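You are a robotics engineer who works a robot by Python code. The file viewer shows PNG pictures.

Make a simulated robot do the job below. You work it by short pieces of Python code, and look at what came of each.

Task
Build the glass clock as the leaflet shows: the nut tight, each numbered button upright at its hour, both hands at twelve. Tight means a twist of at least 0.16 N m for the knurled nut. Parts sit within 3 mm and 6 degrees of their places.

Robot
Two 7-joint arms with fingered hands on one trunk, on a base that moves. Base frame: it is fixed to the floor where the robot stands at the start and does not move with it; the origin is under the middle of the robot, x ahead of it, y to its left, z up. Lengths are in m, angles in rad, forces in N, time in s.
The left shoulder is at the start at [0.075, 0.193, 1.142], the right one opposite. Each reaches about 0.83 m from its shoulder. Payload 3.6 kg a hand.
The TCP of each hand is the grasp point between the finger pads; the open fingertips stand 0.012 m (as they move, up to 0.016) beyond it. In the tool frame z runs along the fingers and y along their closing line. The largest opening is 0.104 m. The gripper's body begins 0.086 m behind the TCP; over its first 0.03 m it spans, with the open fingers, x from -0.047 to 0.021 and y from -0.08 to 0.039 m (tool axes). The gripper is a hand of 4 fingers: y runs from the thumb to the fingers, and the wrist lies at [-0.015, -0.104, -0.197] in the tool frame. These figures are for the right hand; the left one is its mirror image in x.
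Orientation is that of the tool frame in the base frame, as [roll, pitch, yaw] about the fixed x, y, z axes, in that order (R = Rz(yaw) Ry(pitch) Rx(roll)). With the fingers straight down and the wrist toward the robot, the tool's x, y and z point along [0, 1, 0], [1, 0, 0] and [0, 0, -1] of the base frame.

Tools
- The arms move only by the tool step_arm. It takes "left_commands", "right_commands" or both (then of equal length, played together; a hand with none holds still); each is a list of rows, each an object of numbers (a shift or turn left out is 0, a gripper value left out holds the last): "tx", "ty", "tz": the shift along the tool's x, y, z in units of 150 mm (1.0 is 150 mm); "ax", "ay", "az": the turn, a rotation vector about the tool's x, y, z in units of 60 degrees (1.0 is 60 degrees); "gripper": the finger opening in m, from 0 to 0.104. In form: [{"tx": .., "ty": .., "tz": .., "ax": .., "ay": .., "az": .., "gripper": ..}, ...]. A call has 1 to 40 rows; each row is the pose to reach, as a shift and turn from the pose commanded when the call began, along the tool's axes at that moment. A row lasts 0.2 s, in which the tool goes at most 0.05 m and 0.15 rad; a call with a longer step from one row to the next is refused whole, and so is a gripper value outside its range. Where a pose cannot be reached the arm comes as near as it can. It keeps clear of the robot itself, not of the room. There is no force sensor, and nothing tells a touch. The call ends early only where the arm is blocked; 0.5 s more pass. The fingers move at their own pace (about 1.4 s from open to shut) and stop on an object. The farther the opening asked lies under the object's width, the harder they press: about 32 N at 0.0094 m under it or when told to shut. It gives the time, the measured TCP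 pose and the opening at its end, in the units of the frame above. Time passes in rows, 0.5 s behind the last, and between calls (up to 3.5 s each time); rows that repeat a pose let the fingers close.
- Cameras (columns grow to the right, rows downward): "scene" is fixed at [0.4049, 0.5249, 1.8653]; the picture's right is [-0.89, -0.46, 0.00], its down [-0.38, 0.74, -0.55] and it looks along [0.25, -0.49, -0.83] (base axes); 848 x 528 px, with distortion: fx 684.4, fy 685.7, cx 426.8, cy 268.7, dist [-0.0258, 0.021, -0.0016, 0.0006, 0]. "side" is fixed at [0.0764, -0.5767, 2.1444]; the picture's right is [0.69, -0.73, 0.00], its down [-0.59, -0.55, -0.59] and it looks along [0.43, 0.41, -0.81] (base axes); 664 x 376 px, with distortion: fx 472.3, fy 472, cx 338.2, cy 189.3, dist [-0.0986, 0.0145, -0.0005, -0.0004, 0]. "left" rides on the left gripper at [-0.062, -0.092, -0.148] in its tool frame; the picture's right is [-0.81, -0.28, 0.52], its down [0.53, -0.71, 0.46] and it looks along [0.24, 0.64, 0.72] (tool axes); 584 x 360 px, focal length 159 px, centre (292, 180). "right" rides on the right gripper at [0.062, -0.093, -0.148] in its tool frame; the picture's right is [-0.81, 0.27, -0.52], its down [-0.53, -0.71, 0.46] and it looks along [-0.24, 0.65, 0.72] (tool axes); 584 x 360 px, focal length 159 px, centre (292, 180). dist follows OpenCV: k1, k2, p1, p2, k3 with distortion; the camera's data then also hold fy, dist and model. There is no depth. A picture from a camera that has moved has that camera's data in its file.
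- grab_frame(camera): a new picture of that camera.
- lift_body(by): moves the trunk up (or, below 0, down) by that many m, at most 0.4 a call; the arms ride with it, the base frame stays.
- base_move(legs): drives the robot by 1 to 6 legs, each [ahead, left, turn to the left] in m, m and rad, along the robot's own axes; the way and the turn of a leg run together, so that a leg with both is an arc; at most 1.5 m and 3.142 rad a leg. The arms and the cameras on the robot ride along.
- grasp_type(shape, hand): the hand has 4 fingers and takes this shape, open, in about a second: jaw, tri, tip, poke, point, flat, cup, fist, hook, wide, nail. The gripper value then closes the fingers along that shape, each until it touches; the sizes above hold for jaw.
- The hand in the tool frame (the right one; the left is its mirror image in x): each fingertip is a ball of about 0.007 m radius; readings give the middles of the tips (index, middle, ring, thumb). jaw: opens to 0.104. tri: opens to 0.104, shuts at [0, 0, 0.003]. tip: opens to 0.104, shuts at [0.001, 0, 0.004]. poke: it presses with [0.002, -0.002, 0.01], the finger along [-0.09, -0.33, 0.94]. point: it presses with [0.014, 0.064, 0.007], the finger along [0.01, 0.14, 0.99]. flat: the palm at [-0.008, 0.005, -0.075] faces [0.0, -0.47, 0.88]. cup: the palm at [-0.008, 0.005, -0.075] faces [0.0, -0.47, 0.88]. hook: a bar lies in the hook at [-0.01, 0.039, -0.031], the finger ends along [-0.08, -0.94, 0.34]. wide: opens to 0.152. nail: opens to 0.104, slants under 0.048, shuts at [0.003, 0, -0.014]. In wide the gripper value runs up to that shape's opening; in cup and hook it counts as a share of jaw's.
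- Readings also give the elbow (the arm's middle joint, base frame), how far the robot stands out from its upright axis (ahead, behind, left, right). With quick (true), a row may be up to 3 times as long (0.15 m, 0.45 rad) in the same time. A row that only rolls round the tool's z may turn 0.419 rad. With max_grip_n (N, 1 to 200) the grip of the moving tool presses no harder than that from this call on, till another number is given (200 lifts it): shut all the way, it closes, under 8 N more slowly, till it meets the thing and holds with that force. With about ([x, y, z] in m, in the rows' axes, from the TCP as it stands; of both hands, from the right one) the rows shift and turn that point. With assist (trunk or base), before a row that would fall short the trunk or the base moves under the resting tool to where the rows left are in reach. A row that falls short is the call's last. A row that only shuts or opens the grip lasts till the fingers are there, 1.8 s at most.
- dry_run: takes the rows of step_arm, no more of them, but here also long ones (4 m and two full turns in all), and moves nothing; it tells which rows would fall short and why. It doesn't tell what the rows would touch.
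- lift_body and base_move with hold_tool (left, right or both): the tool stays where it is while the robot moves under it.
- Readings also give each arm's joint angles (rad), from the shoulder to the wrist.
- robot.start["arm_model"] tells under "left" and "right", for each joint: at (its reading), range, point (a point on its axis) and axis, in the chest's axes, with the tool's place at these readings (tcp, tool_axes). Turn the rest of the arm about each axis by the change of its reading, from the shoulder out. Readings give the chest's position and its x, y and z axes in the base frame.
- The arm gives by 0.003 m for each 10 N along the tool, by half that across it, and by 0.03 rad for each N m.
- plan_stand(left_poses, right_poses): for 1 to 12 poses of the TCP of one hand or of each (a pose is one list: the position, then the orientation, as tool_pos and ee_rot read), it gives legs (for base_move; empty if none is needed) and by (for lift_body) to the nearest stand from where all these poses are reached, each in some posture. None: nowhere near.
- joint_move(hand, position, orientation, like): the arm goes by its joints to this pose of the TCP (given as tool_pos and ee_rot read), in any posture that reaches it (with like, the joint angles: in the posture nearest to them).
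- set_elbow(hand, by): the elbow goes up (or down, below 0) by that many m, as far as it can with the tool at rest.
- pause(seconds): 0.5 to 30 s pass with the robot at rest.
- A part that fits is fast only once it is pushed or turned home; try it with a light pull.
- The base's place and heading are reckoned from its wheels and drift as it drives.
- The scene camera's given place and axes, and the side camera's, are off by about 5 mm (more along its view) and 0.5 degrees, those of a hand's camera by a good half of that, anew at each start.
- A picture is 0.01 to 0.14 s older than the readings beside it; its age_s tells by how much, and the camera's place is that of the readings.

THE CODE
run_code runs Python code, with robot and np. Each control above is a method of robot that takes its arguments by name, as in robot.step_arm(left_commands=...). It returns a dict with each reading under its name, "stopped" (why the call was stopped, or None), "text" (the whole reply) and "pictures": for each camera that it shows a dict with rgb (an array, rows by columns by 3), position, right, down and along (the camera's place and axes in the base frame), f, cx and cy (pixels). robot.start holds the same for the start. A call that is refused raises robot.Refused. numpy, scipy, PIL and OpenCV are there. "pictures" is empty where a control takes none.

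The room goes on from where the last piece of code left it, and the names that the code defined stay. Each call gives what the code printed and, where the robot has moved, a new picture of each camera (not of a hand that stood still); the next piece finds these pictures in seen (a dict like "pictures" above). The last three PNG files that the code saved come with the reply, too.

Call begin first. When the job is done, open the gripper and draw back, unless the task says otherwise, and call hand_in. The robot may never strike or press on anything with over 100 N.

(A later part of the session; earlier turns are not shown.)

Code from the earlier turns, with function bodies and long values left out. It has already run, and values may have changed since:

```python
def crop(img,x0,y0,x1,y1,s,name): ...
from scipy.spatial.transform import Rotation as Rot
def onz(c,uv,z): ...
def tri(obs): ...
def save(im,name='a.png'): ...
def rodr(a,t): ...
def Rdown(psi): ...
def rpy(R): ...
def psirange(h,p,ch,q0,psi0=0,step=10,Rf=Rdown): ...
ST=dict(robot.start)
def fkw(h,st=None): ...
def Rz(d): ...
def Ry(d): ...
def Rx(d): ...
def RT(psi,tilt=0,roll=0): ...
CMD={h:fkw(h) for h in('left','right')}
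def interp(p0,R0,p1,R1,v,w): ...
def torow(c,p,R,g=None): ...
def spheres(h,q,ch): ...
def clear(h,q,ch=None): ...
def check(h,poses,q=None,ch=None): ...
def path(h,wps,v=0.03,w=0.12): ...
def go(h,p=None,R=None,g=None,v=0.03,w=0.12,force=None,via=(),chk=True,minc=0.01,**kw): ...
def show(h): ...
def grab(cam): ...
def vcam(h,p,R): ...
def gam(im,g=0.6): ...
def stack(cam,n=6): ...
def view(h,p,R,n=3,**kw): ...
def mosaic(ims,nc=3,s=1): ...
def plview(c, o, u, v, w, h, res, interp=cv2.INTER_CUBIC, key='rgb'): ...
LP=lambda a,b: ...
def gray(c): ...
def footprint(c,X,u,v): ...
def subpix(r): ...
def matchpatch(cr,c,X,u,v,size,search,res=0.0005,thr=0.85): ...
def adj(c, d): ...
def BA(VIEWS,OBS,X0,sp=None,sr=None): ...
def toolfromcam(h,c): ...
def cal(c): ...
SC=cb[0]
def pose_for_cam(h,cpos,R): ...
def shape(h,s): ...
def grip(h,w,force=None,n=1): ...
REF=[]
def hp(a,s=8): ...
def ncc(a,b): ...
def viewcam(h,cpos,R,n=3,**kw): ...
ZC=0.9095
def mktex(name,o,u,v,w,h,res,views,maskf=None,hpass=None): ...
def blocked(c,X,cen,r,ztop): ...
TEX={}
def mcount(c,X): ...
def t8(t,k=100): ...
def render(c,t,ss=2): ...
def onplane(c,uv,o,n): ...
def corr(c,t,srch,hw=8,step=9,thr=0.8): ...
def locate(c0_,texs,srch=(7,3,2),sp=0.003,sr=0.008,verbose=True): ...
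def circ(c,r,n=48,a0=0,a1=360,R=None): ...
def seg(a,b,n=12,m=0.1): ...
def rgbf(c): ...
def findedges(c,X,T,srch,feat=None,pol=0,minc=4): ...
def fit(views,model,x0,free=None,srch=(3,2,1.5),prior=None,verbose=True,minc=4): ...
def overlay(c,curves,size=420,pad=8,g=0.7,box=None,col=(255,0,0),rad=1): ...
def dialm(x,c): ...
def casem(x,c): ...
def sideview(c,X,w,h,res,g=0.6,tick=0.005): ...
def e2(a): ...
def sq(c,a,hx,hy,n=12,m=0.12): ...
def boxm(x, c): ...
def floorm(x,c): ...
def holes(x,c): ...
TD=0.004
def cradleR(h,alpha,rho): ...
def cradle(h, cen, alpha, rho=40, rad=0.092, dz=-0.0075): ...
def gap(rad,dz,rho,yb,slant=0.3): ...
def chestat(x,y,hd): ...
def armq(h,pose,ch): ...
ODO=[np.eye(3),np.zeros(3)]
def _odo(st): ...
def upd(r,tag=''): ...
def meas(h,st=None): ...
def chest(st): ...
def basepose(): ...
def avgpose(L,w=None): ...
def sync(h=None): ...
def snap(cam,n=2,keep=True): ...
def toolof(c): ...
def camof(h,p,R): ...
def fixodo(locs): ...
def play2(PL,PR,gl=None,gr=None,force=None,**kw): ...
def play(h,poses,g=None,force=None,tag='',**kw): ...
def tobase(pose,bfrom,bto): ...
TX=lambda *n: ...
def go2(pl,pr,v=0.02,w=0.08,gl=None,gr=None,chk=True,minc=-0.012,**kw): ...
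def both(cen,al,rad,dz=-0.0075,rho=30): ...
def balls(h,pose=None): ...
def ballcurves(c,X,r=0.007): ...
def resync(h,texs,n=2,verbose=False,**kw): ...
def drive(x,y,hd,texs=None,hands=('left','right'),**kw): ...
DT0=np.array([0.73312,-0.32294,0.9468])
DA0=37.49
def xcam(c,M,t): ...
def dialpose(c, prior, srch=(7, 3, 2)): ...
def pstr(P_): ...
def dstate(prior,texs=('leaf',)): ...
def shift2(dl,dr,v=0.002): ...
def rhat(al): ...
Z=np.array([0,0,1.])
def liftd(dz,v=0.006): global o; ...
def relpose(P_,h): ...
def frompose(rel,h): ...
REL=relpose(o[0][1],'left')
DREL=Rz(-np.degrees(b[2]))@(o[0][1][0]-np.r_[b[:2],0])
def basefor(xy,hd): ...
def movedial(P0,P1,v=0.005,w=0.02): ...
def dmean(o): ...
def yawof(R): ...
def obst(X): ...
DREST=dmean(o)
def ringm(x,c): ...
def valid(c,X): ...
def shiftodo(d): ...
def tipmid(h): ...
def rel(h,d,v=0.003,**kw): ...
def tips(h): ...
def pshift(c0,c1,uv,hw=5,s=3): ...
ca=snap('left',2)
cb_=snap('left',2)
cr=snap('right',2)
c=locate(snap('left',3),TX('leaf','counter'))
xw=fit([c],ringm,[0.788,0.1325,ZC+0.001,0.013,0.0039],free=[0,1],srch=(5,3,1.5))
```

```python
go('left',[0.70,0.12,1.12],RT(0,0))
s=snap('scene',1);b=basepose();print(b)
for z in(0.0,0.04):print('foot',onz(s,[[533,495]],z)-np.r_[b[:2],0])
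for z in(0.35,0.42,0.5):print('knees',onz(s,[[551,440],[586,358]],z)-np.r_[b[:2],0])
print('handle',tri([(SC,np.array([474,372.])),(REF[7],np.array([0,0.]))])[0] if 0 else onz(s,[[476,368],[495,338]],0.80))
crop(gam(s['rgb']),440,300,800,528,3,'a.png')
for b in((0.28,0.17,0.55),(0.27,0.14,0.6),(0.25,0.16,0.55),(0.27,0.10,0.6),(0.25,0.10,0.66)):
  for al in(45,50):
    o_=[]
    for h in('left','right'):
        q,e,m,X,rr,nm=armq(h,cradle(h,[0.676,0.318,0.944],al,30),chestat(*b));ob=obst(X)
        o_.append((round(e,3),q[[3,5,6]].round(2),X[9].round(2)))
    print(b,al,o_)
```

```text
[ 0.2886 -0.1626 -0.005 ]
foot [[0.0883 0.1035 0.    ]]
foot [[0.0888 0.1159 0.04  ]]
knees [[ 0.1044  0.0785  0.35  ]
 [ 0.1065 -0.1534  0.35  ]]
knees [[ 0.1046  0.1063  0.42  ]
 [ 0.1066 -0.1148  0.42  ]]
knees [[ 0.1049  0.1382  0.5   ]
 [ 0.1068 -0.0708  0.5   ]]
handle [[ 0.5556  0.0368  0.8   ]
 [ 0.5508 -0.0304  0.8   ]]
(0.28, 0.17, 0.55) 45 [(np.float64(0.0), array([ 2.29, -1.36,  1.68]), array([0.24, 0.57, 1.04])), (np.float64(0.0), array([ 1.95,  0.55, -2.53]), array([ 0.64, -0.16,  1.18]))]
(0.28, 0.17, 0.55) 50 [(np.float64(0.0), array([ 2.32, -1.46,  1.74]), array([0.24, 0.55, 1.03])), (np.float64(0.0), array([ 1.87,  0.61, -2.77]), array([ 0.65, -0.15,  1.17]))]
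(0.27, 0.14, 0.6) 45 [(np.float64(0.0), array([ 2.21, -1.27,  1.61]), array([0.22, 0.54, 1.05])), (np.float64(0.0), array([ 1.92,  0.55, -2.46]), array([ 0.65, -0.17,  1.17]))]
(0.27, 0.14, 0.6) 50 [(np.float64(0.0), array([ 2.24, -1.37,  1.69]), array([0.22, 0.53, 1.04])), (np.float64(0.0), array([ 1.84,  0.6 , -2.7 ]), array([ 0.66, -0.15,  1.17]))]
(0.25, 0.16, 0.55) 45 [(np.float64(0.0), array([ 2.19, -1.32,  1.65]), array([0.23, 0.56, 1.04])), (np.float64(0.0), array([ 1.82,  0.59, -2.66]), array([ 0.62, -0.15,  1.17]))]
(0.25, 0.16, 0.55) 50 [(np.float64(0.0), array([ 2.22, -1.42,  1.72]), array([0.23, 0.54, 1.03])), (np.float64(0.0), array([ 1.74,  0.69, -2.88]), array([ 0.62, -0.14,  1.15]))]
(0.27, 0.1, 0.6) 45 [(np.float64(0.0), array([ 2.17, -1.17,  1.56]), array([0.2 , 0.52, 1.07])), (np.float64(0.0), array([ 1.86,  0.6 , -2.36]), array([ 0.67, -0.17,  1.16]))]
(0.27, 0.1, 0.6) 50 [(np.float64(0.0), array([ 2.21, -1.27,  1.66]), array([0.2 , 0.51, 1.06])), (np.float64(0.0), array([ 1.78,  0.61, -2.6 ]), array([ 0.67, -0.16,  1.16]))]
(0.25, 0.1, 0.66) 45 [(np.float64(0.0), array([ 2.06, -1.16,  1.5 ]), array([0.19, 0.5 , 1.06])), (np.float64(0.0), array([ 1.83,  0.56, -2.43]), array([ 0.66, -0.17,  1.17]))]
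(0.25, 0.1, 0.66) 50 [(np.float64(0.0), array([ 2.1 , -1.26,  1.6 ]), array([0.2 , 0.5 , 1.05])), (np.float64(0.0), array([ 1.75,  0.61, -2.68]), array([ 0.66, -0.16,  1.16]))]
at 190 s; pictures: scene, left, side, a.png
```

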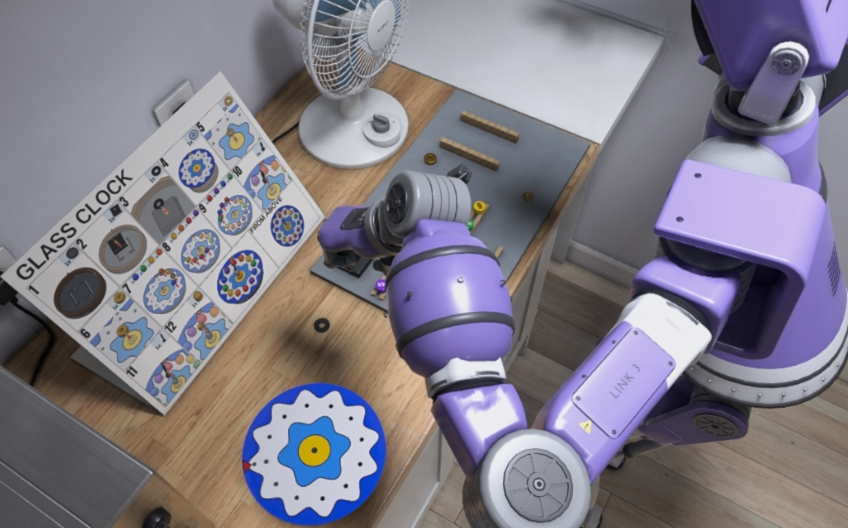

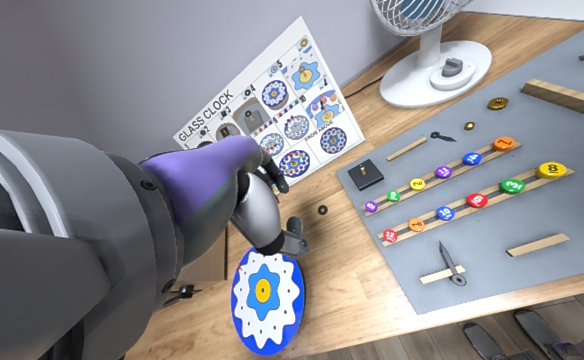

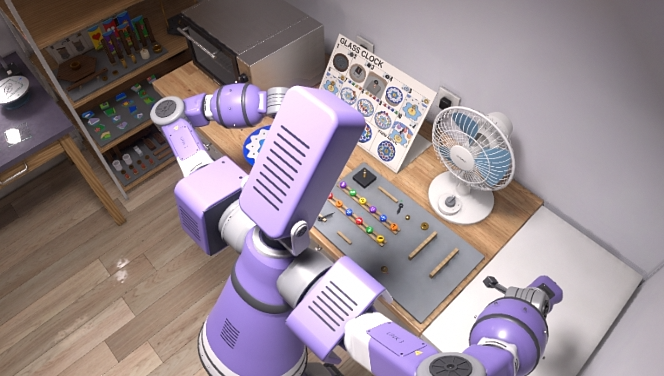

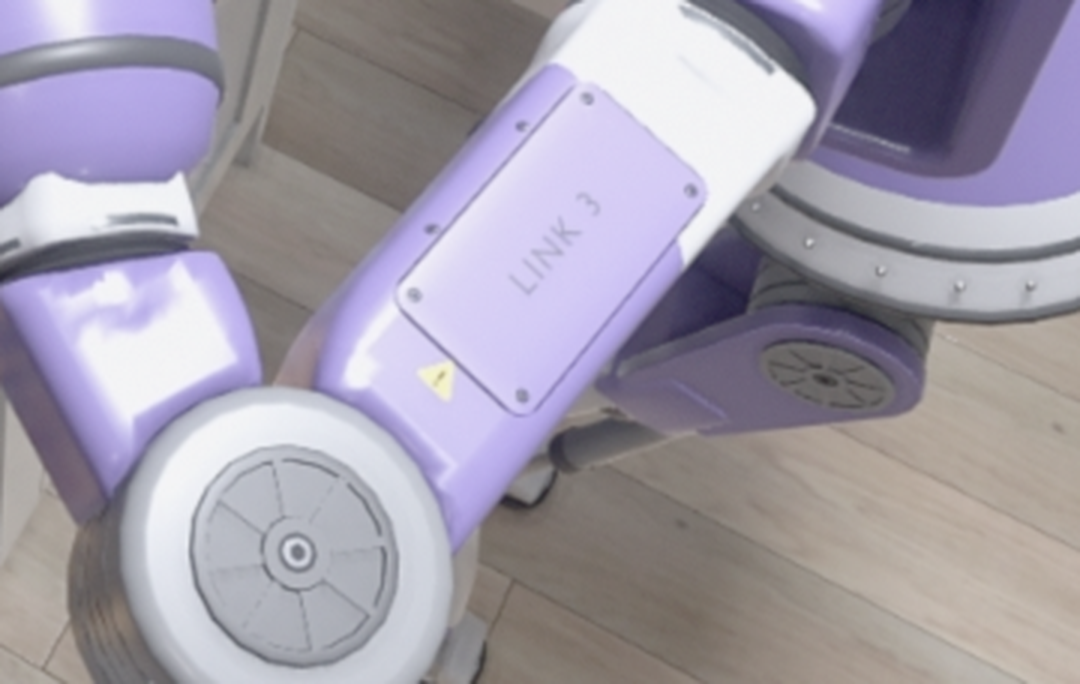

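```python
for hd,rl in((0.80,(0.43,-0.07)),(0.85,(0.45,-0.07)),(0.85,(0.45,-0.03)),(0.75,(0.42,-0.03)),(0.8,(0.45,0.0))):
  bxy=np.array([0.676,0.318])-(Rz(np.degrees(hd))@np.r_[rl,0])[:2];b=(*bxy.round(3),hd)
  for al in(62,66):
    o_=[]
    for h in('left','right'):
        q,e,m,X,rr,nm=armq(h,cradle(h,[0.676,0.318,0.944],al,30),chestat(*b));ob=obst(X)
        o_.append((round(float(e),3),q[[3,5,6]].round(2),X[9].round(2)))
    b2=np.array([0.712,-0.333])-(Rz(np.degrees(hd)-al-3)@np.r_[rl,0])[:2]
    print(np.array(b),al,o_,'knee',round(bxy[0]+0.11*np.cos(hd)+0.16*np.sin(hd),3),'bars stand',b2.round(3),round(np.degrees(hd)-al-3))
```

```text
[0.326 0.058 0.8  ] 62 [(0.0, array([ 2.28, -1.37,  1.7 ]), array([0.18, 0.43, 1.04])), (0.0, array([ 1.86,  0.59, -2.64]), array([ 0.77, -0.15,  1.17]))] knee 0.518 bars stand [ 0.329 -0.126] -19
[0.326 0.058 0.8  ] 66 [(0.0, array([ 2.3 , -1.45,  1.75]), array([0.19, 0.42, 1.03])), (0.0, array([ 1.8 ,  0.66, -2.82]), array([ 0.77, -0.14,  1.16]))] knee 0.518 bars stand [ 0.344 -0.1  ] -23
[0.326 0.026 0.85 ] 62 [(0.0, array([ 2.2 , -1.28,  1.64]), array([0.17, 0.4 , 1.05])), (0.0, array([ 1.83,  0.59, -2.57]), array([ 0.78, -0.15,  1.17]))] knee 0.519 bars stand [ 0.3  -0.14] -16
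[0.326 0.026 0.85 ] 66 [(0.0, array([ 2.22, -1.36,  1.7 ]), array([0.18, 0.39, 1.04])), (0.0, array([ 1.76,  0.64, -2.76]), array([ 0.78, -0.14,  1.16]))] knee 0.519 bars stand [ 0.314 -0.111] -20
[ 0.356 -0.     0.85 ] 62 [(0.0, array([ 2.23, -1.19,  1.62]), array([0.16, 0.38, 1.07])), (0.0, array([ 1.87,  0.61, -2.37]), array([ 0.81, -0.15,  1.16]))] knee 0.549 bars stand [ 0.289 -0.178] -16
[ 0.356 -0.     0.85 ] 66 [(0.0, array([ 2.26, -1.27,  1.69]), array([0.17, 0.38, 1.06])), (0.0, array([ 1.8 ,  0.61, -2.55]), array([ 0.81, -0.14,  1.16]))] knee 0.549 bars stand [ 0.3   -0.149] -20
[0.348 0.054 0.75 ] 62 [(0.0, array([ 2.36, -1.35,  1.75]), array([0.19, 0.44, 1.05])), (0.0, array([ 1.89,  0.6 , -2.53]), array([ 0.78, -0.15,  1.16]))] knee 0.538 bars stand [ 0.334 -0.148] -22
[0.348 0.054 0.75 ] 66 [(0.0, array([ 2.38, -1.44,  1.79]), array([0.19, 0.43, 1.04])), (0.0, array([ 1.83,  0.64, -2.72]), array([ 0.78, -0.14,  1.16]))] knee 0.538 bars stand [ 0.348 -0.122] -26
[ 0.362 -0.005  0.8  ] 62 [(0.0, array([ 2.27, -1.16,  1.66]), array([0.16, 0.39, 1.08])), (0.0, array([ 1.84,  0.63, -2.37]), array([ 0.81, -0.16,  1.15]))] knee 0.554 bars stand [ 0.287 -0.185] -19
[ 0.362 -0.005  0.8  ] 66 [(0.0, array([ 2.3 , -1.25,  1.73]), array([0.17, 0.38, 1.07])), (0.0, array([ 1.77,  0.62, -2.55]), array([ 0.81, -0.15,  1.16]))] knee 0.554 bars stand [ 0.298 -0.156] -23
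at 190 s; pictures: none, as the robot has not moved
```

```python
shape('left','tip');grip('left',0.07)
drive(0.21,-0.05,0.0)
BT=np.array([0.326,0.03,0.85]);b=basepose()
DU=DREST[0]-[0,0,TD]
hov={h:tobase(cradle(h,DU+[0,0,0.13],66,30,rad=0.11),BT,b) for h in('left','right')}
go('left',*hov['left']);go('right',*hov['right'])
print(ST['left_elbow'],ST['right_elbow'])
if ST['right_elbow'][2]>1.3: upd(robot.set_elbow(hand='right',by=1.25-ST['right_elbow'][2]));print(ST['right_elbow'])
print(ST['left_joint angles'],ST['right_joint angles'])
for k in np.linspace(0,1,6):
    bb=b+(BT-b)*k;print(bb.round(2),[clear(h,ST[h+'_joint angles'],chestat(*bb))[0] for h in('left','right')])
```

```text
base [ 0.2116 -0.0471 -0.009 ]
[0.4717, 0.3522, 1.1862] [0.3924, -0.5015, 1.3404]
[0.3841, -0.513, 1.2851]
[1.463, 0.784, -1.333, 2.433, 0.586, -1.508, 2.026] [-1.122, 1.934, 1.232, 1.888, -1.304, 0.6, -2.745]
[ 0.21 -0.05 -0.01] [(0.119, 'mat/fing'), (0.104, 'fan/fing')]
[ 0.23 -0.03  0.16] [(0.128, 'mat/fing'), (0.052, 'fan/fing')]
[ 0.26 -0.02  0.33] [(0.114, 'case/fing'), (0.036, 'fan/palm')]
[ 0.28 -0.    0.51] [(0.112, 'case/fing'), (0.019, 'fan/fore')]
[0.3  0.01 0.68] [(0.112, 'case/fing'), (0.017, 'fan/fore')]
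[0.33 0.03 0.85] [(0.119, 'case/fing'), (0.009, 'fan/fore')]
at 200 s; pictures: scene, right, left, side
```

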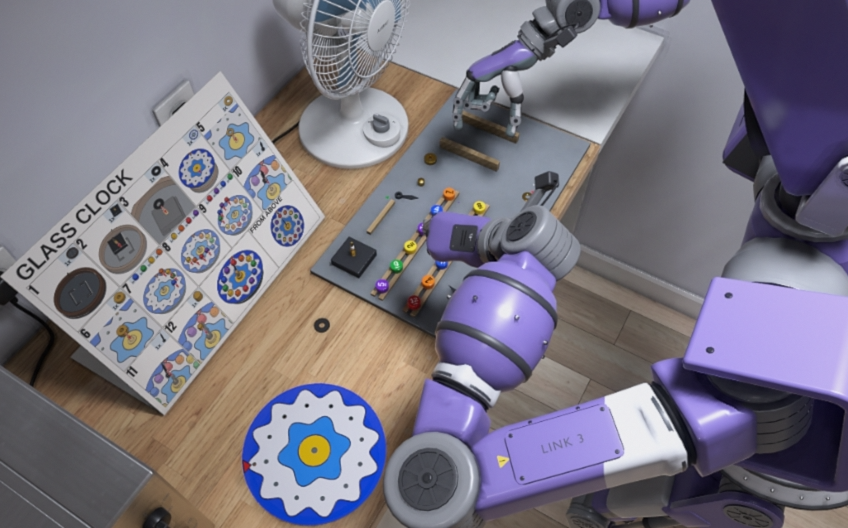

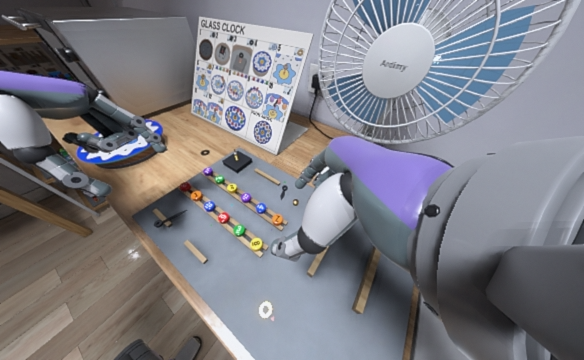

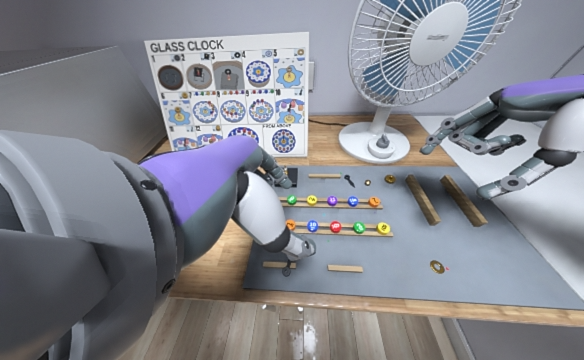

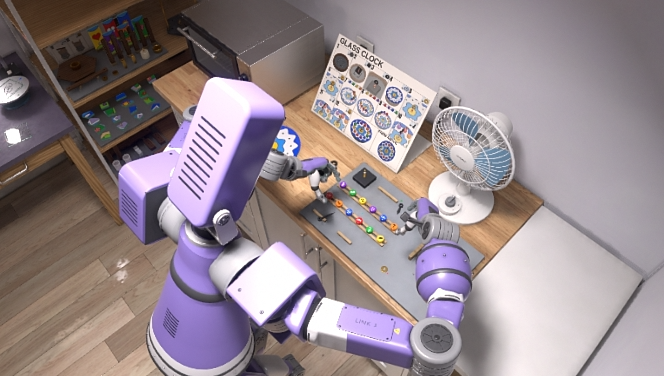

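```python
c=locate(snap('left',2),TX('leaf'),srch=(10,3,2),sp=0.01);fixodo([c]);c=locate(snap('left',2),TX('leaf'));cr=locate(snap('right',2),TX('leaf'))
FANC=np.array([0.945,-0.262,1.177])
rim=[circ(FANC,0.135,60,R=Ry(90)),circ(FANC-[0.06,0,0],0.035,20,R=Ry(90))]
save(np.hstack([overlay(x,rim,400) for x in(c,cr,snap('side',1))]))
drive(0.05,-0.03,0.0)
def jmove(h,p,R,like):
    A,t=ODO;r=upd(robot.joint_move(hand=h,position=[float(v) for v in A.T@(p-t)],orientation=rpy(A.T@R),like=[float(v) for v in like]));sync(h);return r
jmove('right',*CMD['right'],[1.0,1.2,-0.9,1.9,-1.5,0.7,-2.7]);print(ST['right_joint angles'],ST['right_elbow'])
```

```text
left {'leaf': 136} d(mm,mrad) [-0.7  2.5 -1.4  2.9 -0.1  0.8] sd [1.06 1.1  0.95 2.52 1.9  1.23] res 0.45
odo fix [[-2.3, 0.8, -0.3]] [-0.04]
left {'leaf': 136} d(mm,mrad) [ 0.1  0.6  0.   2.7 -0.5  0.4] sd [0.99 1.03 0.88 2.34 1.78 1.16] res 0.45
right {'leaf': 91} d(mm,mrad) [-0.3 -0.7 -0.7  1.  -1.2 -1.1] sd [0.92 0.91 1.02 1.9  1.65 1.27] res 0.38
base [ 0.049  -0.0336  0.0104]
[1.157, 1.134, -0.838, 1.887, -1.588, 0.956, -2.681] [0.225, -0.4943, 1.1922]
at 207 s; pictures: scene, right, left, side, a.png
```

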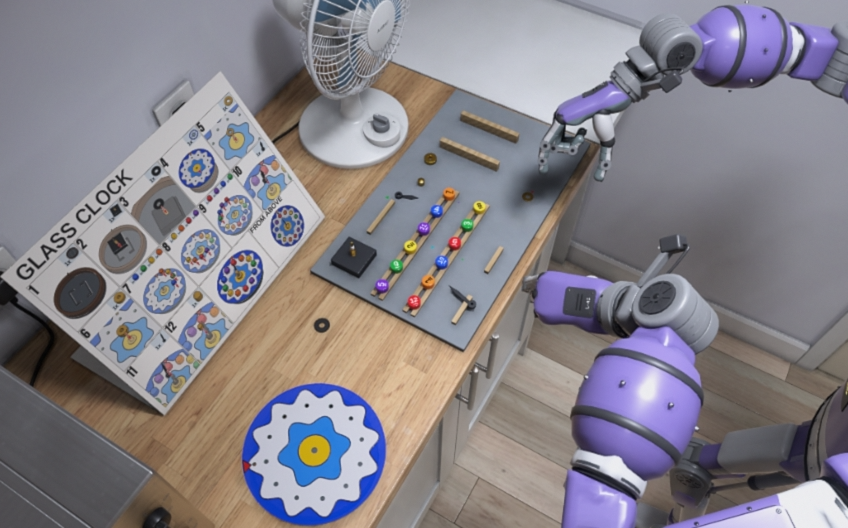

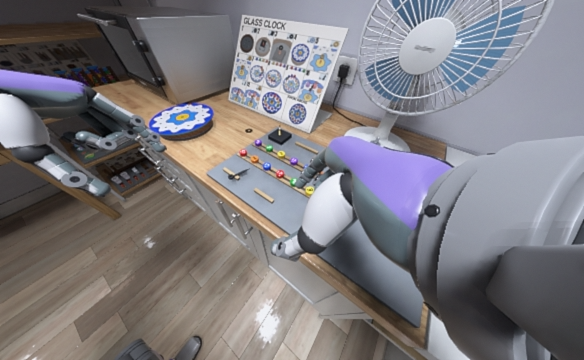

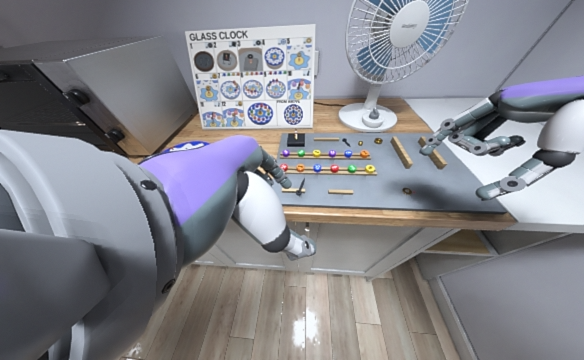

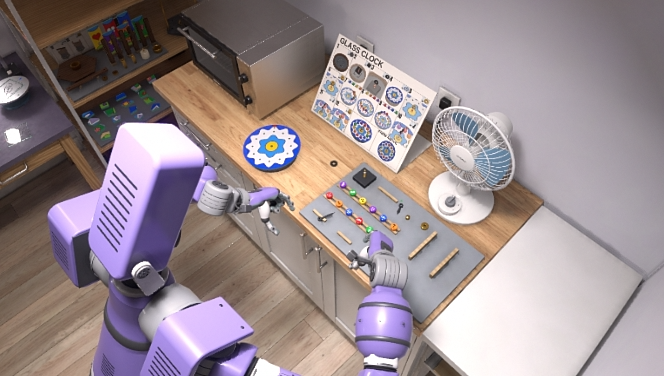

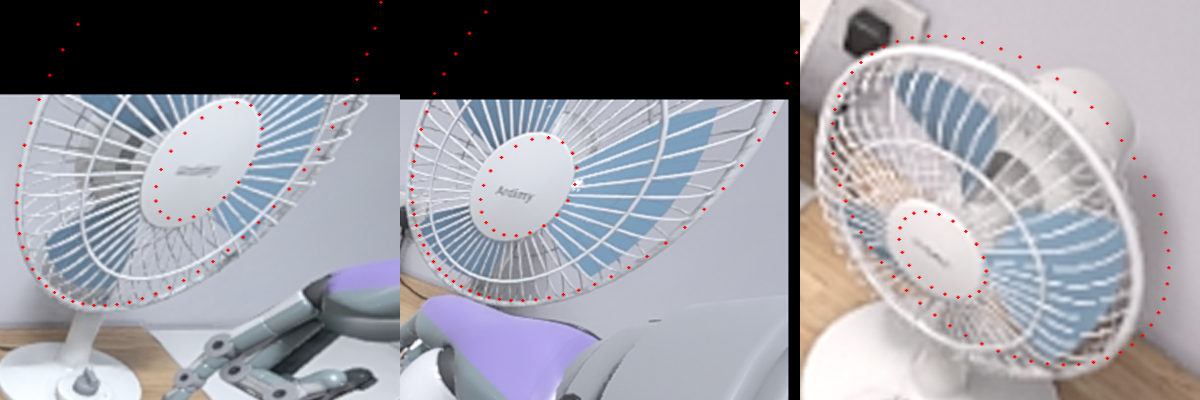

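```python
_obst3=obst
def obst(X):
    X=np.atleast_2d(X);out=_obst3(X);rr=np.hypot(X[:,1]+0.257,X[:,2]-1.177)
    f=lambda r,x:np.hypot(np.maximum(rr-r,0),np.maximum(x-X[:,0],0))
    out['fan']=np.minimum(np.minimum(f(0.137,0.905),f(0.10,0.878)),np.hypot(np.maximum(np.hypot(X[:,0]-0.955,X[:,1]+0.252)-0.10,0),np.maximum(X[:,2]-0.965,0)));return out
def drivechk(x,y,hd,n=6):
    b=basepose();T=np.array([x,y,hd]);return min(clear(h,ST[h+'_joint angles'],chestat(*(b+(T-b)*k)))[0] for h in('left','right') for k in np.linspace(0,1,n))
print(drivechk(0.22,0.03,0.85));drive(0.22,0.03,0.85,texs=TX('leaf'))
print(drivechk(0.32,0.035,0.85));drive(0.32,0.035,0.85,texs=TX('leaf'))
o=dstate(DREST);print(ST['right_elbow'])
```

```text
(0.11, 'case/fing')
odo fix [[3.4, -4.5, -1.1]] [-0.8]
base [0.2146 0.0269 0.8534]
(0.047, 'fan/fore')
odo fix [[2.7, 0.8, -0.6], [2.4, 1.5, -1.0]] [-0.13 -0.43]
base [0.3274 0.0418 0.8485]
  left [0.677 0.318 0.948] yaw 41.80 tilt [-2.32  1.22] tips [  0.2  42.1   4.4   0.4 -43.1   3.4] r,dz [115.5 125.9 112.9 126.5]
  right [0.677  0.3184 0.9476] yaw 41.75 tilt [-2.68  1.22] tips [ -0.2  42.2   4.1   0.2 -42.6   3. ] r,dz [124.7 115.1 121.8 116.2]
[0.787, -0.1325, 1.193]
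at 211 s; pictures: scene, right, left, side
```

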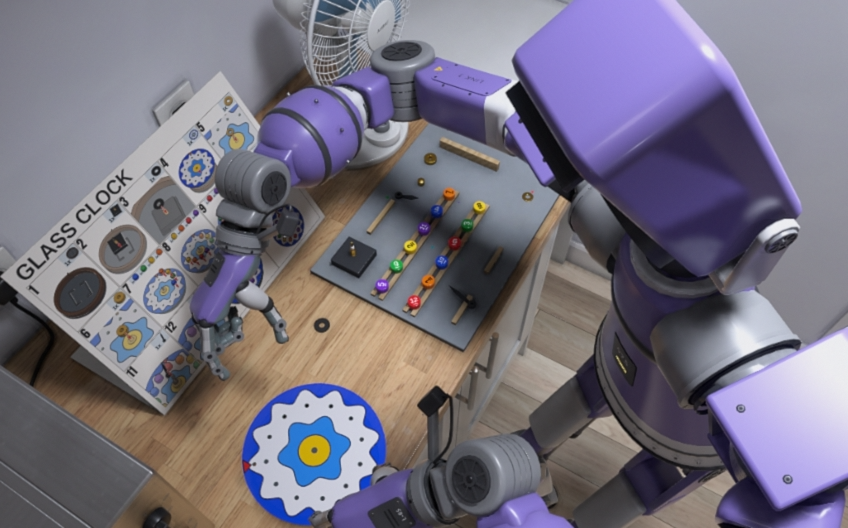

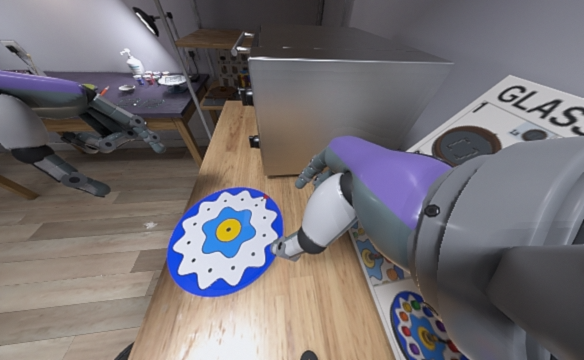

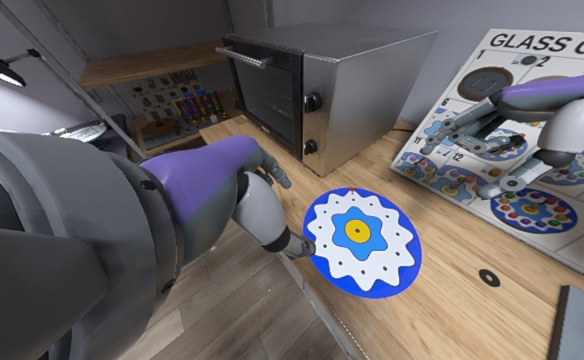

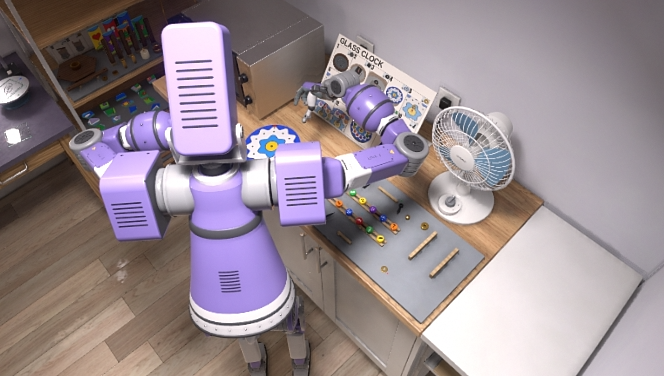

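```python
def locdial(c,DP,srch=(7,3,2),tex=None,sp=0.004,sr=0.01):
    p,R=DP;M=Rz(DA0)@R.T;t=DT0-M@p;c1=locate(xcam(c,M,t),[tex or TEX['dial']],srch=srch,sp=sp,sr=sr,verbose=False)
    return xcam(c1,M.T,-M.T@t)
def resyncd(h,DP,n=2,quiet=False):
    c=locdial(snap(h,n),DP)
    if c['ok']:
        p,R=toolof(c)
        if not quiet:print(h,'err mm',((p-CMD[h][0])*1e3).round(1),'deg',np.degrees(Rot.from_matrix(R@CMD[h][1].T).as_rotvec()).round(2))
        CMD[h]=(p,R)
    else: print(h,'not located')
    return c
def bothd(DP,al,rad,dz,rho=30):
    T=DP[1]@Rz(-yawof(DP[1]));out=[]
    for h in('left','right'):
        p,R=cradle(h,[0,0,-TD],al,rho,rad,dz);out.append((DP[0]+T@p,T@R))
    return out
def cradle_down(DP,al):
    go2(*bothd(DP,al,0.103,0.02),minc=-0.03)
    for h in CMD:resyncd(h,DP)
    go2(*bothd(DP,al,0.103,0.015),chk=False);go2(*bothd(DP,al,0.103,-0.006),v=0.005,chk=False)
    for h in CMD:resyncd(h,DP)
def cradle_in(DP,al,dz=-0.009,rads=(0.095,0.091,0.0885)):
    for rad in rads:
        go2(*bothd(DP,al,rad,dz),v=0.002,chk=False);print(rad);o=dstate(DP,())
        if rad>0.094:
            for h in CMD:resyncd(h,DP,1)
    return o
DP=dmean(o);cradle_down(DP,66);print(ST['right_joint angles'],ST['left_joint angles'])
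o=cradle_in(DP,66)
```

```text
left err mm [ 1.2  0.1 -0.4] deg [ 0.33  0.05 -0.22]
right err mm [ 0.1 -0.   2.2] deg [0.06 0.25 0.19]
left err mm [-1.7  0.   0.3] deg [-0.17 -0.04  0.29]
right err mm [0.3 0.4 0.1] deg [-0.46  0.11 -0.25]
[0.963, 1.058, -0.934, 1.796, -1.759, 0.744, -2.77] [1.164, 0.77, -1.518, 2.255, 0.12, -1.255, 2.131]
0.095
  left [0.6771 0.3186 0.9484] yaw 41.80 tilt [-2.51  1.18] tips [  0.2  42.1   4.4   0.4 -43.1   3.4] r,dz [102.5 -10.4 104.4  -9.5]
  right [0.6775 0.318  0.947 ] yaw 41.69 tilt [-2.68  1.21] tips [ -0.2  42.2   4.1   0.2 -42.6   3. ] r,dz [103.9 -10.2 105.   -9.6]
left err mm [ 0.6 -1.  -0.6] deg [-0.2  -0.16 -0.25]
right err mm [ 0.1 -0.8 -1. ] deg [ 0.37 -0.14  0.24]
0.091
  left [0.6769 0.3176 0.9481] yaw 41.87 tilt [-2.43  1.43] tips [  0.2  42.1   4.4   0.4 -43.1   3.4] r,dz [101.5  -8.8 101.7  -8.7]
  right [0.6774 0.3184 0.9476] yaw 41.78 tilt [-2.32  1.26] tips [ -0.2  42.2   4.1   0.2 -42.6   3. ] r,dz [100.5  -8.8 100.2  -8.1]
0.0885
  left [0.6774 0.3182 0.9483] yaw 41.85 tilt [-2.37  1.55] tips [  1.3  42.    2.9   0.6 -43.    3.2] r,dz [101.2  -8.5 100.   -9.2]
  right [0.6777 0.3183 0.9471] yaw 41.69 tilt [-2.27  1.47] tips [ -0.2  42.2   4.1  -1.1 -43.4   3. ] r,dz [98.4 -8.2 99.9 -8.6]
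at 219 s; pictures: scene, right, left, side
```

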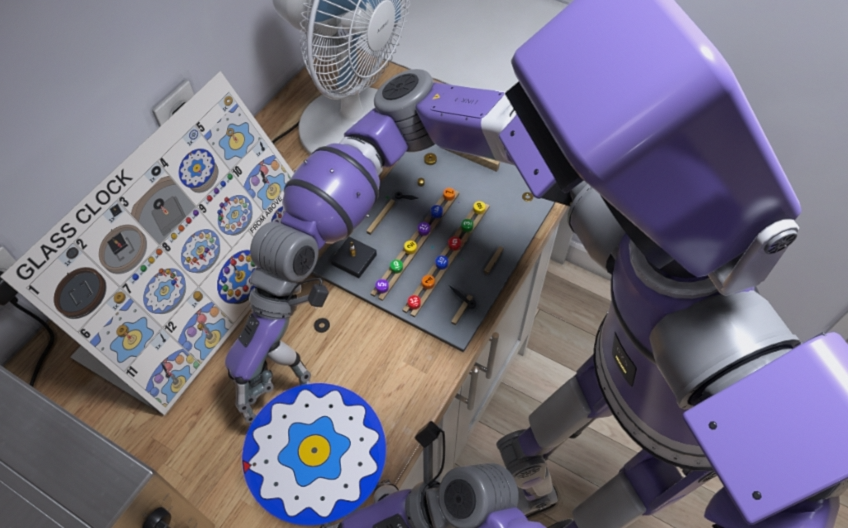

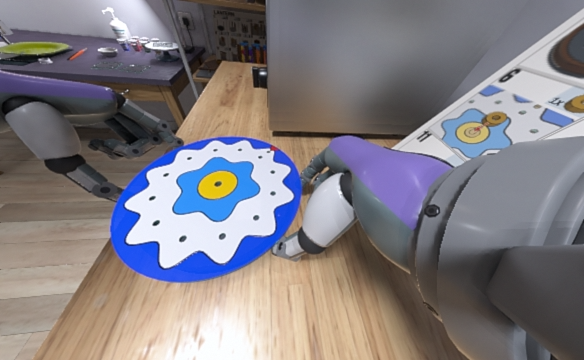

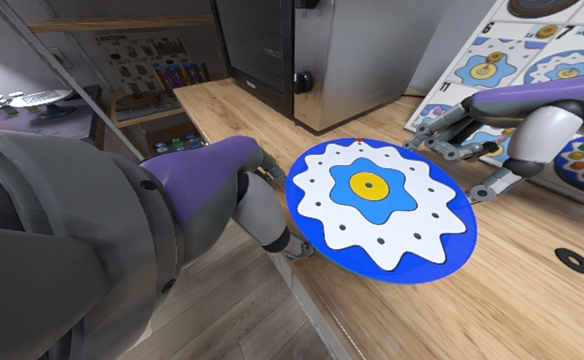

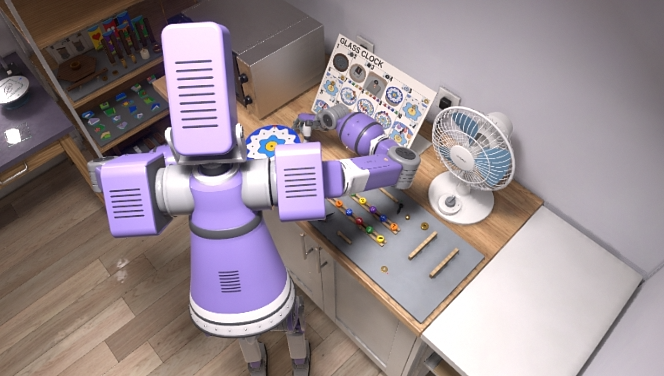

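```python
r_=rhat(66)
shift2(-0.0018*r_,0.0018*r_,0.001);upd(robot.pause(seconds=1.5));o=dstate(DP)
liftd(0.005,0.002);upd(robot.pause(seconds=2.5));o=dstate(o[0][1])
```

```text
left [0.6781 0.3172 0.9476] yaw 41.94 tilt [-2.33  1.74] tips [  1.2  39.8   4.    1.2 -40.8   2.8] r,dz [ 99.7 -10.   98.9 -10.1]
  right [0.6778 0.3178 0.9474] yaw 41.82 tilt [-2.36  1.61] tips [  0.6  41.3   4.1  -1.  -43.5   2.8] r,dz [96.5 -8.7 98.5 -9.3]
  left [0.6771 0.3176 0.952 ] yaw 41.85 tilt [-2.06  1.56] tips [  1.3  43.6   3.8   2.2 -42.1   2.7] r,dz [ 99.8  -9.7  99.  -10.3]
  right [0.6767 0.3182 0.9519] yaw 41.72 tilt [-2.11  1.41] tips [  0.6  41.3   4.1  -0.1 -44.    2.9] r,dz [96.9 -8.4 98.2 -8.5]
  left [0.6769 0.3177 0.9525] yaw 41.97 tilt [-2.13  1.42] tips [  1.1  42.5   3.7   2.2 -42.1   2.7] r,dz [ 98.9 -10.   98.6 -10.6]
  right [0.6766 0.3184 0.9524] yaw 41.89 tilt [-2.14  1.24] tips [  0.6  41.3   4.1  -0.2 -43.4   3.1] r,dz [96.7 -9.1 98.  -9.1]
at 225 s; pictures: scene, right, left, side
```

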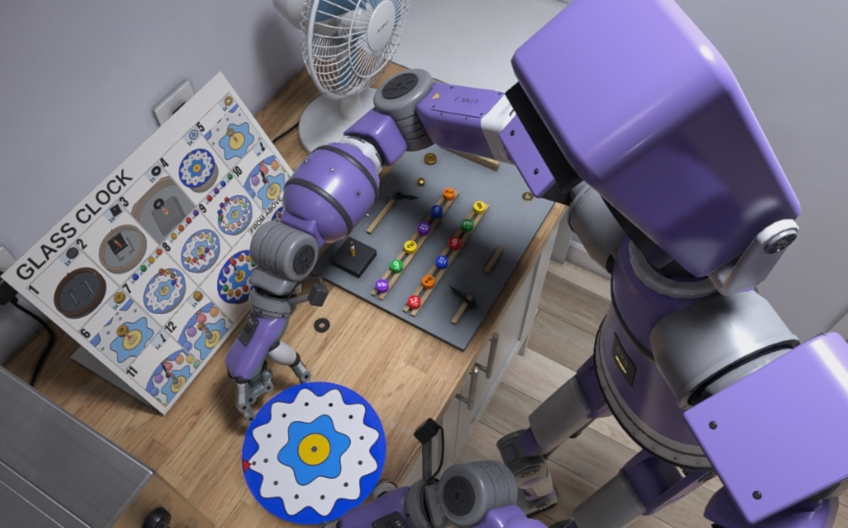

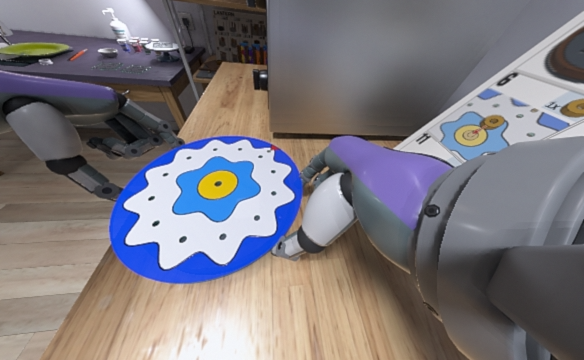

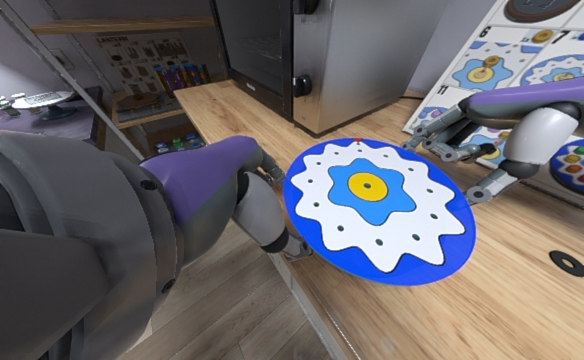

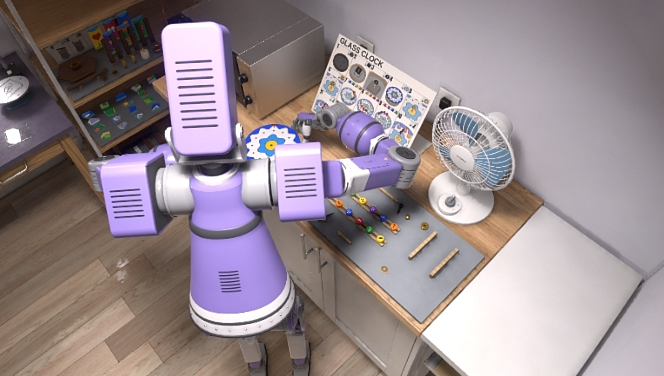

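```python
liftd(0.015,0.004)
P0=dmean(o);P1=(P0[0]+[0,0,0.045],Rz(yawof(P0[1])));movedial(P0,P1,v=0.006);o=dstate(P1)
def setrel():
    global REL,DREL
    REL=relpose(dmean(o),'left');b=basepose();DREL=Rz(-np.degrees(b[2]))@(dmean(o)[0]-np.r_[b[:2],0]);print('DREL',DREL,'yaw-hd',yawof(dmean(o)[1])-np.degrees(b[2]))
setrel()
def carry(xy,hd,minc=0.012):
    global o
    T=basefor(xy,hd);ck=drivechk(*T);print(np.round(T,3),ck)
    if ck[0]<minc: raise RuntimeError('clearance')
    drive(*T,texs=TX('leaf'));o=dstate(frompose(REL,'left'));d=np.linalg.norm(relpose(o[0][1],'left')[0]-REL[0])
    if d>0.005: raise RuntimeError('slipped %f'%d)
carry([0.665,0.25],0.6);carry([0.66,0.05],0.25);carry([0.67,-0.17],-0.1)
```

```text
left [0.6766 0.3179 0.9674] yaw 41.97 tilt [-1.93  1.41] tips [  1.1  42.5   3.7   2.2 -42.1   2.7] r,dz [ 99.3 -10.3  98.9 -10.9]
  right [0.6758 0.3184 0.9673] yaw 41.80 tilt [-1.85  1.34] tips [  0.6  41.3   4.1   0.4 -41.8   3.4] r,dz [96.8 -8.7 97.  -9. ]
  left [0.6771 0.3181 1.0123] yaw 41.78 tilt [0.03 0.37] tips [  1.1  42.5   3.7   2.2 -42.1   2.7] r,dz [ 98.9 -10.7  98.8 -11.2]
  right [0.677  0.319  1.0119] yaw 41.54 tilt [0.   0.27] tips [  0.6  41.3   4.1   0.4 -41.8   3.4] r,dz [96.4 -9.2 96.6 -9.6]
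DREL [ 0.4386 -0.0792  1.0121] yaw-hd -6.953936692979731
[0.258 0.068 0.6  ] (0.043, 'case/fing')
odo fix [[-1.8, -0.0, -1.0], [-1.1, 4.2, -0.1]] [0.59 0.34]
base [0.253  0.0678 0.5935]
  left [0.6659 0.2473 1.0127] yaw 27.17 tilt [0.15 0.31] tips [  1.1  42.5   3.7   2.2 -42.1   2.7] r,dz [ 99.  -11.1  98.4 -11.6]
  right [0.6664 0.2485 1.0117] yaw 27.02 tilt [0.04 0.19] tips [  0.4  41.6   4.2   0.4 -43.    2.7] r,dz [96.9 -8.7 97.5 -8.7]
[0.215 0.018 0.25 ] (0.043, 'case/fing')
odo fix [[-2.4, 2.6, -1.3], [-1.4, 4.9, -0.3]] [0.45 0.22]
base [0.2177 0.02   0.2444]
  left [0.6657 0.0483 1.0134] yaw 7.13 tilt [0.05 0.2 ] tips [  1.1  42.5   3.7   2.2 -42.1   2.7] r,dz [ 98.8 -11.3  98.4 -11.6]
  right [0.6663 0.0494 1.0124] yaw 7.02 tilt [-0.22  0.15] tips [ -0.5  42.1   4.1   0.4 -43.    2.7] r,dz [97.6 -9.7 97.7 -8.9]
[ 0.241 -0.047 -0.1  ] (0.05, 'mat/fing')
odo fix [[0.5, 2.3, -0.4], [2.1, 2.3, -0.1]] [0.35 0.38]
base [ 0.244  -0.0554 -0.0892]
  left [ 0.6743 -0.171   1.0139] yaw -12.31 tilt [0.14 0.19] tips [  1.1  42.5   3.7   2.2 -42.1   2.7] r,dz [ 98.8 -11.3  98.4 -11.6]
  right [ 0.6746 -0.1706  1.0137] yaw -12.36 tilt [0.05 0.23] tips [ -0.5  42.1   4.1   0.8 -42.9   2.6] r,dz [97.5 -9.9 97.2 -9. ]
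at 234 s; pictures: scene, right, left, side
```

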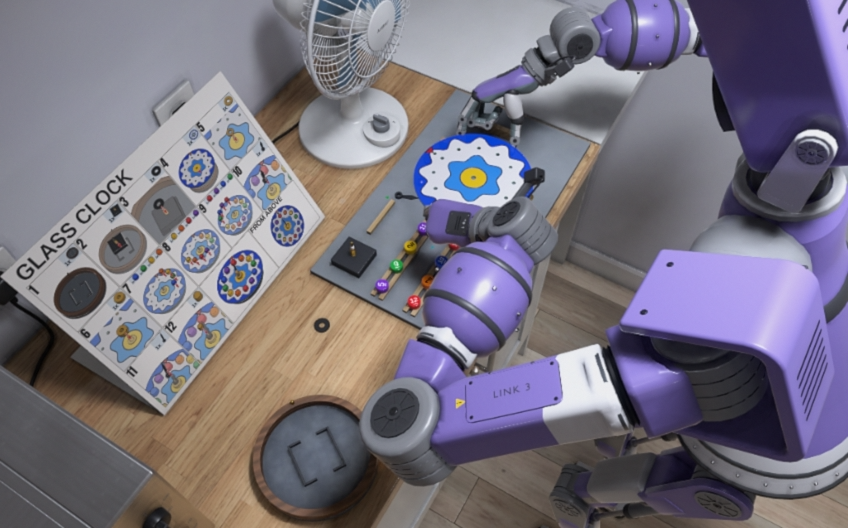

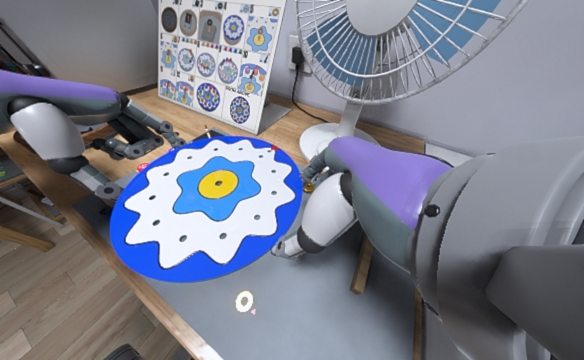

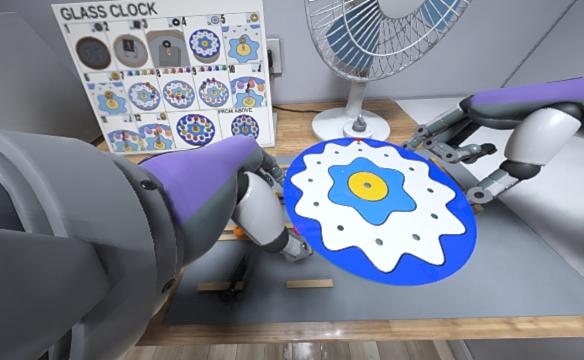

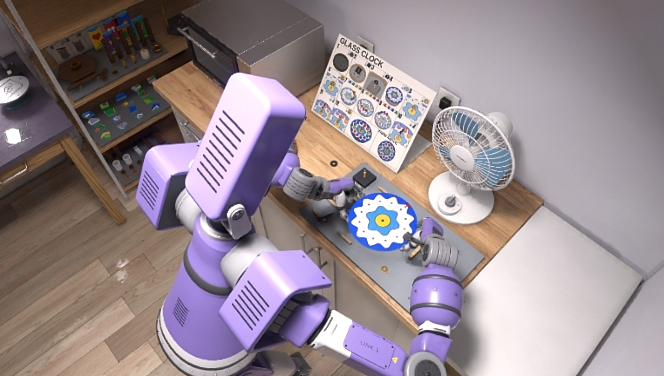

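```python
carry([0.712,-0.328],-0.40)
for z in(0.975,0.952):
    P0=dmean(o);P1=(np.array([0.712,-0.328,z]),Rz(yawof(P0[1])));movedial(P0,P1,v=0.005);o=dstate(P1)
print(ST['left_elbow'],[clear(h,ST[h+'_joint angles'])[0] for h in('left','right')])
```

```text
[ 0.339 -0.084 -0.4  ] (0.051, 'mat/fing')
odo fix [[2.1, 1.8, -0.7], [2.5, 1.7, 1.4]] [0.22 0.24]
base [ 0.3369 -0.0769 -0.4022]
  left [ 0.7112 -0.327   1.0146] yaw -30.19 tilt [0.28 0.25] tips [  1.1  42.5   3.7   2.2 -42.1   2.7] r,dz [ 98.9 -11.2  98.5 -11.7]
  right [ 0.7116 -0.3269  1.0137] yaw -30.21 tilt [0.1  0.25] tips [  0.   40.9   4.    0.8 -41.5   2.5] r,dz [96.3 -9.8 96.4 -9.2]
  left [ 0.7124 -0.3281  0.9755] yaw -30.21 tilt [-0.1  -0.19] tips [ -0.4  42.5   3.2   2.2 -42.1   2.7] r,dz [ 98.1 -10.   98.5 -11.9]
  right [ 0.7126 -0.328   0.9751] yaw -30.27 tilt [-0.18 -0.24] tips [  0.   41.9   3.4   0.8 -41.5   2.5] r,dz [97.2 -9.2 97.1 -8.7]
  left [ 0.7123 -0.3288  0.9538] yaw -30.03 tilt [0.19 0.04] tips [ -0.4  42.5   3.2   2.2 -42.1   2.7] r,dz [ 98.1 -10.2  98.5 -12. ]
  right [ 0.7119 -0.3285  0.9513] yaw -30.21 tilt [-0.16 -0.1 ] tips [  0.   41.9   3.4   0.3 -43.    2.5] r,dz [97.5 -9.4 98.1 -9.2]
[0.7026, 0.1658, 1.1136] [(-0.007, 'mat/fing'), (0.005, 'mat/fing')]
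at 239 s; pictures: scene, right, left, side
```

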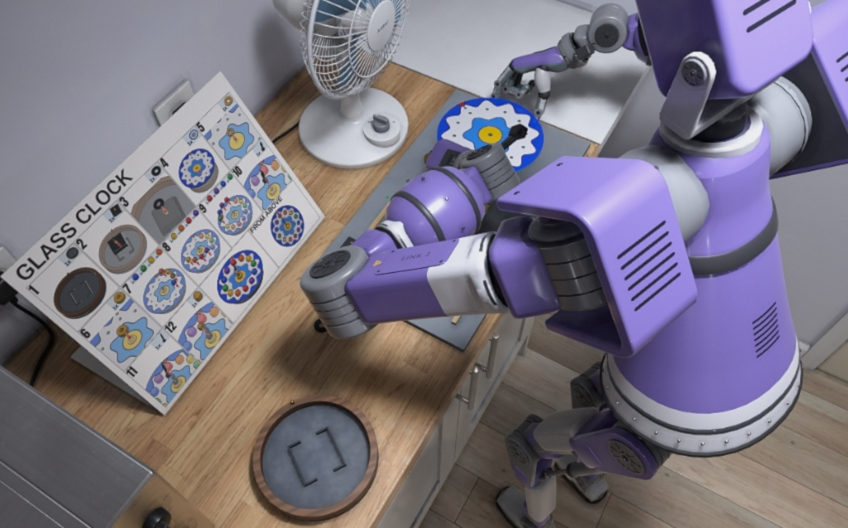

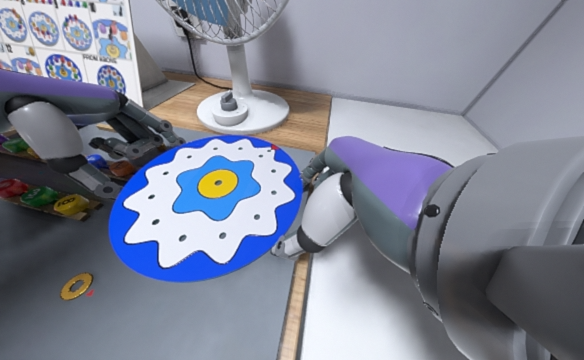

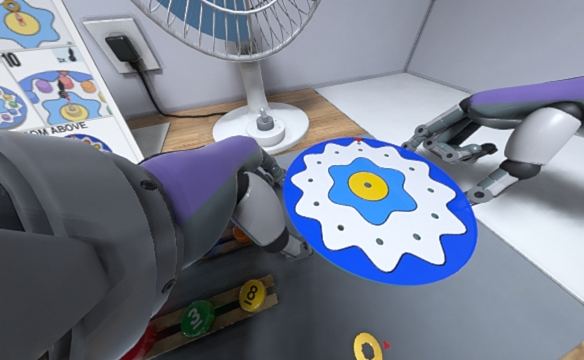

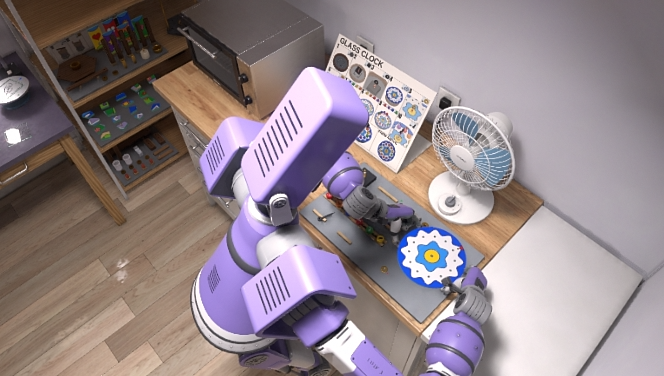

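```python
r_=rhat(-6)
def qstate(): 
    global o
    o=dstate(dmean(o))
shift2(-0.003*Z,-0.0025*Z,0.001);shift2(-0.002*Z+0.0007*r_,-0.002*Z-0.0007*r_,0.001);qstate()
shift2(0.003*r_,-0.003*r_-0.001*Z,0.0007);qstate()
shift2(0.003*r_,-0.003*r_,0.001);shift2(0.008*r_+0.002*Z,-0.010*r_+0.001*Z,0.002);qstate()
```

```text
left [ 0.7124 -0.3279  0.9479] yaw -30.13 tilt [0.5  0.02] tips [ -0.1  41.7   3.8   2.5 -43.1   3.1] r,dz [ 98.  -10.9  98.9 -12.6]
  right [ 0.7114 -0.3282  0.9471] yaw -30.32 tilt [0.35 0.  ] tips [ -0.2  42.8   4.4   0.7 -42.3   3.7] r,dz [ 97.4 -10.3  97.2 -10.8]
  left [ 0.7131 -0.3276  0.9475] yaw -29.57 tilt [0.39 0.11] tips [ -0.1  41.7   3.8   0.6 -41.9   3.1] r,dz [ 98.9 -10.9  98.6 -11.4]
  right [ 0.7123 -0.3278  0.9469] yaw -29.73 tilt [0.3  0.09] tips [ -0.3  40.9   2.7   2.1 -41.9   3.2] r,dz [99.3 -8.2 97.6 -9. ]
  left [ 0.7131 -0.3277  0.9471] yaw -29.34 tilt [ 0.1  -0.02] tips [ -0.1  41.7   3.8   0.1 -42.9   3.1] r,dz [108.8  -8.4 109.4  -8.4]
  right [ 0.7126 -0.3278  0.946 ] yaw -29.42 tilt [-0.17  0.02] tips [  0.7  41.5   3.8  -0.1 -41.9   2.7] r,dz [109.9  -7.1 111.   -7.4]
at 245 s; pictures: scene, right, left, side
```

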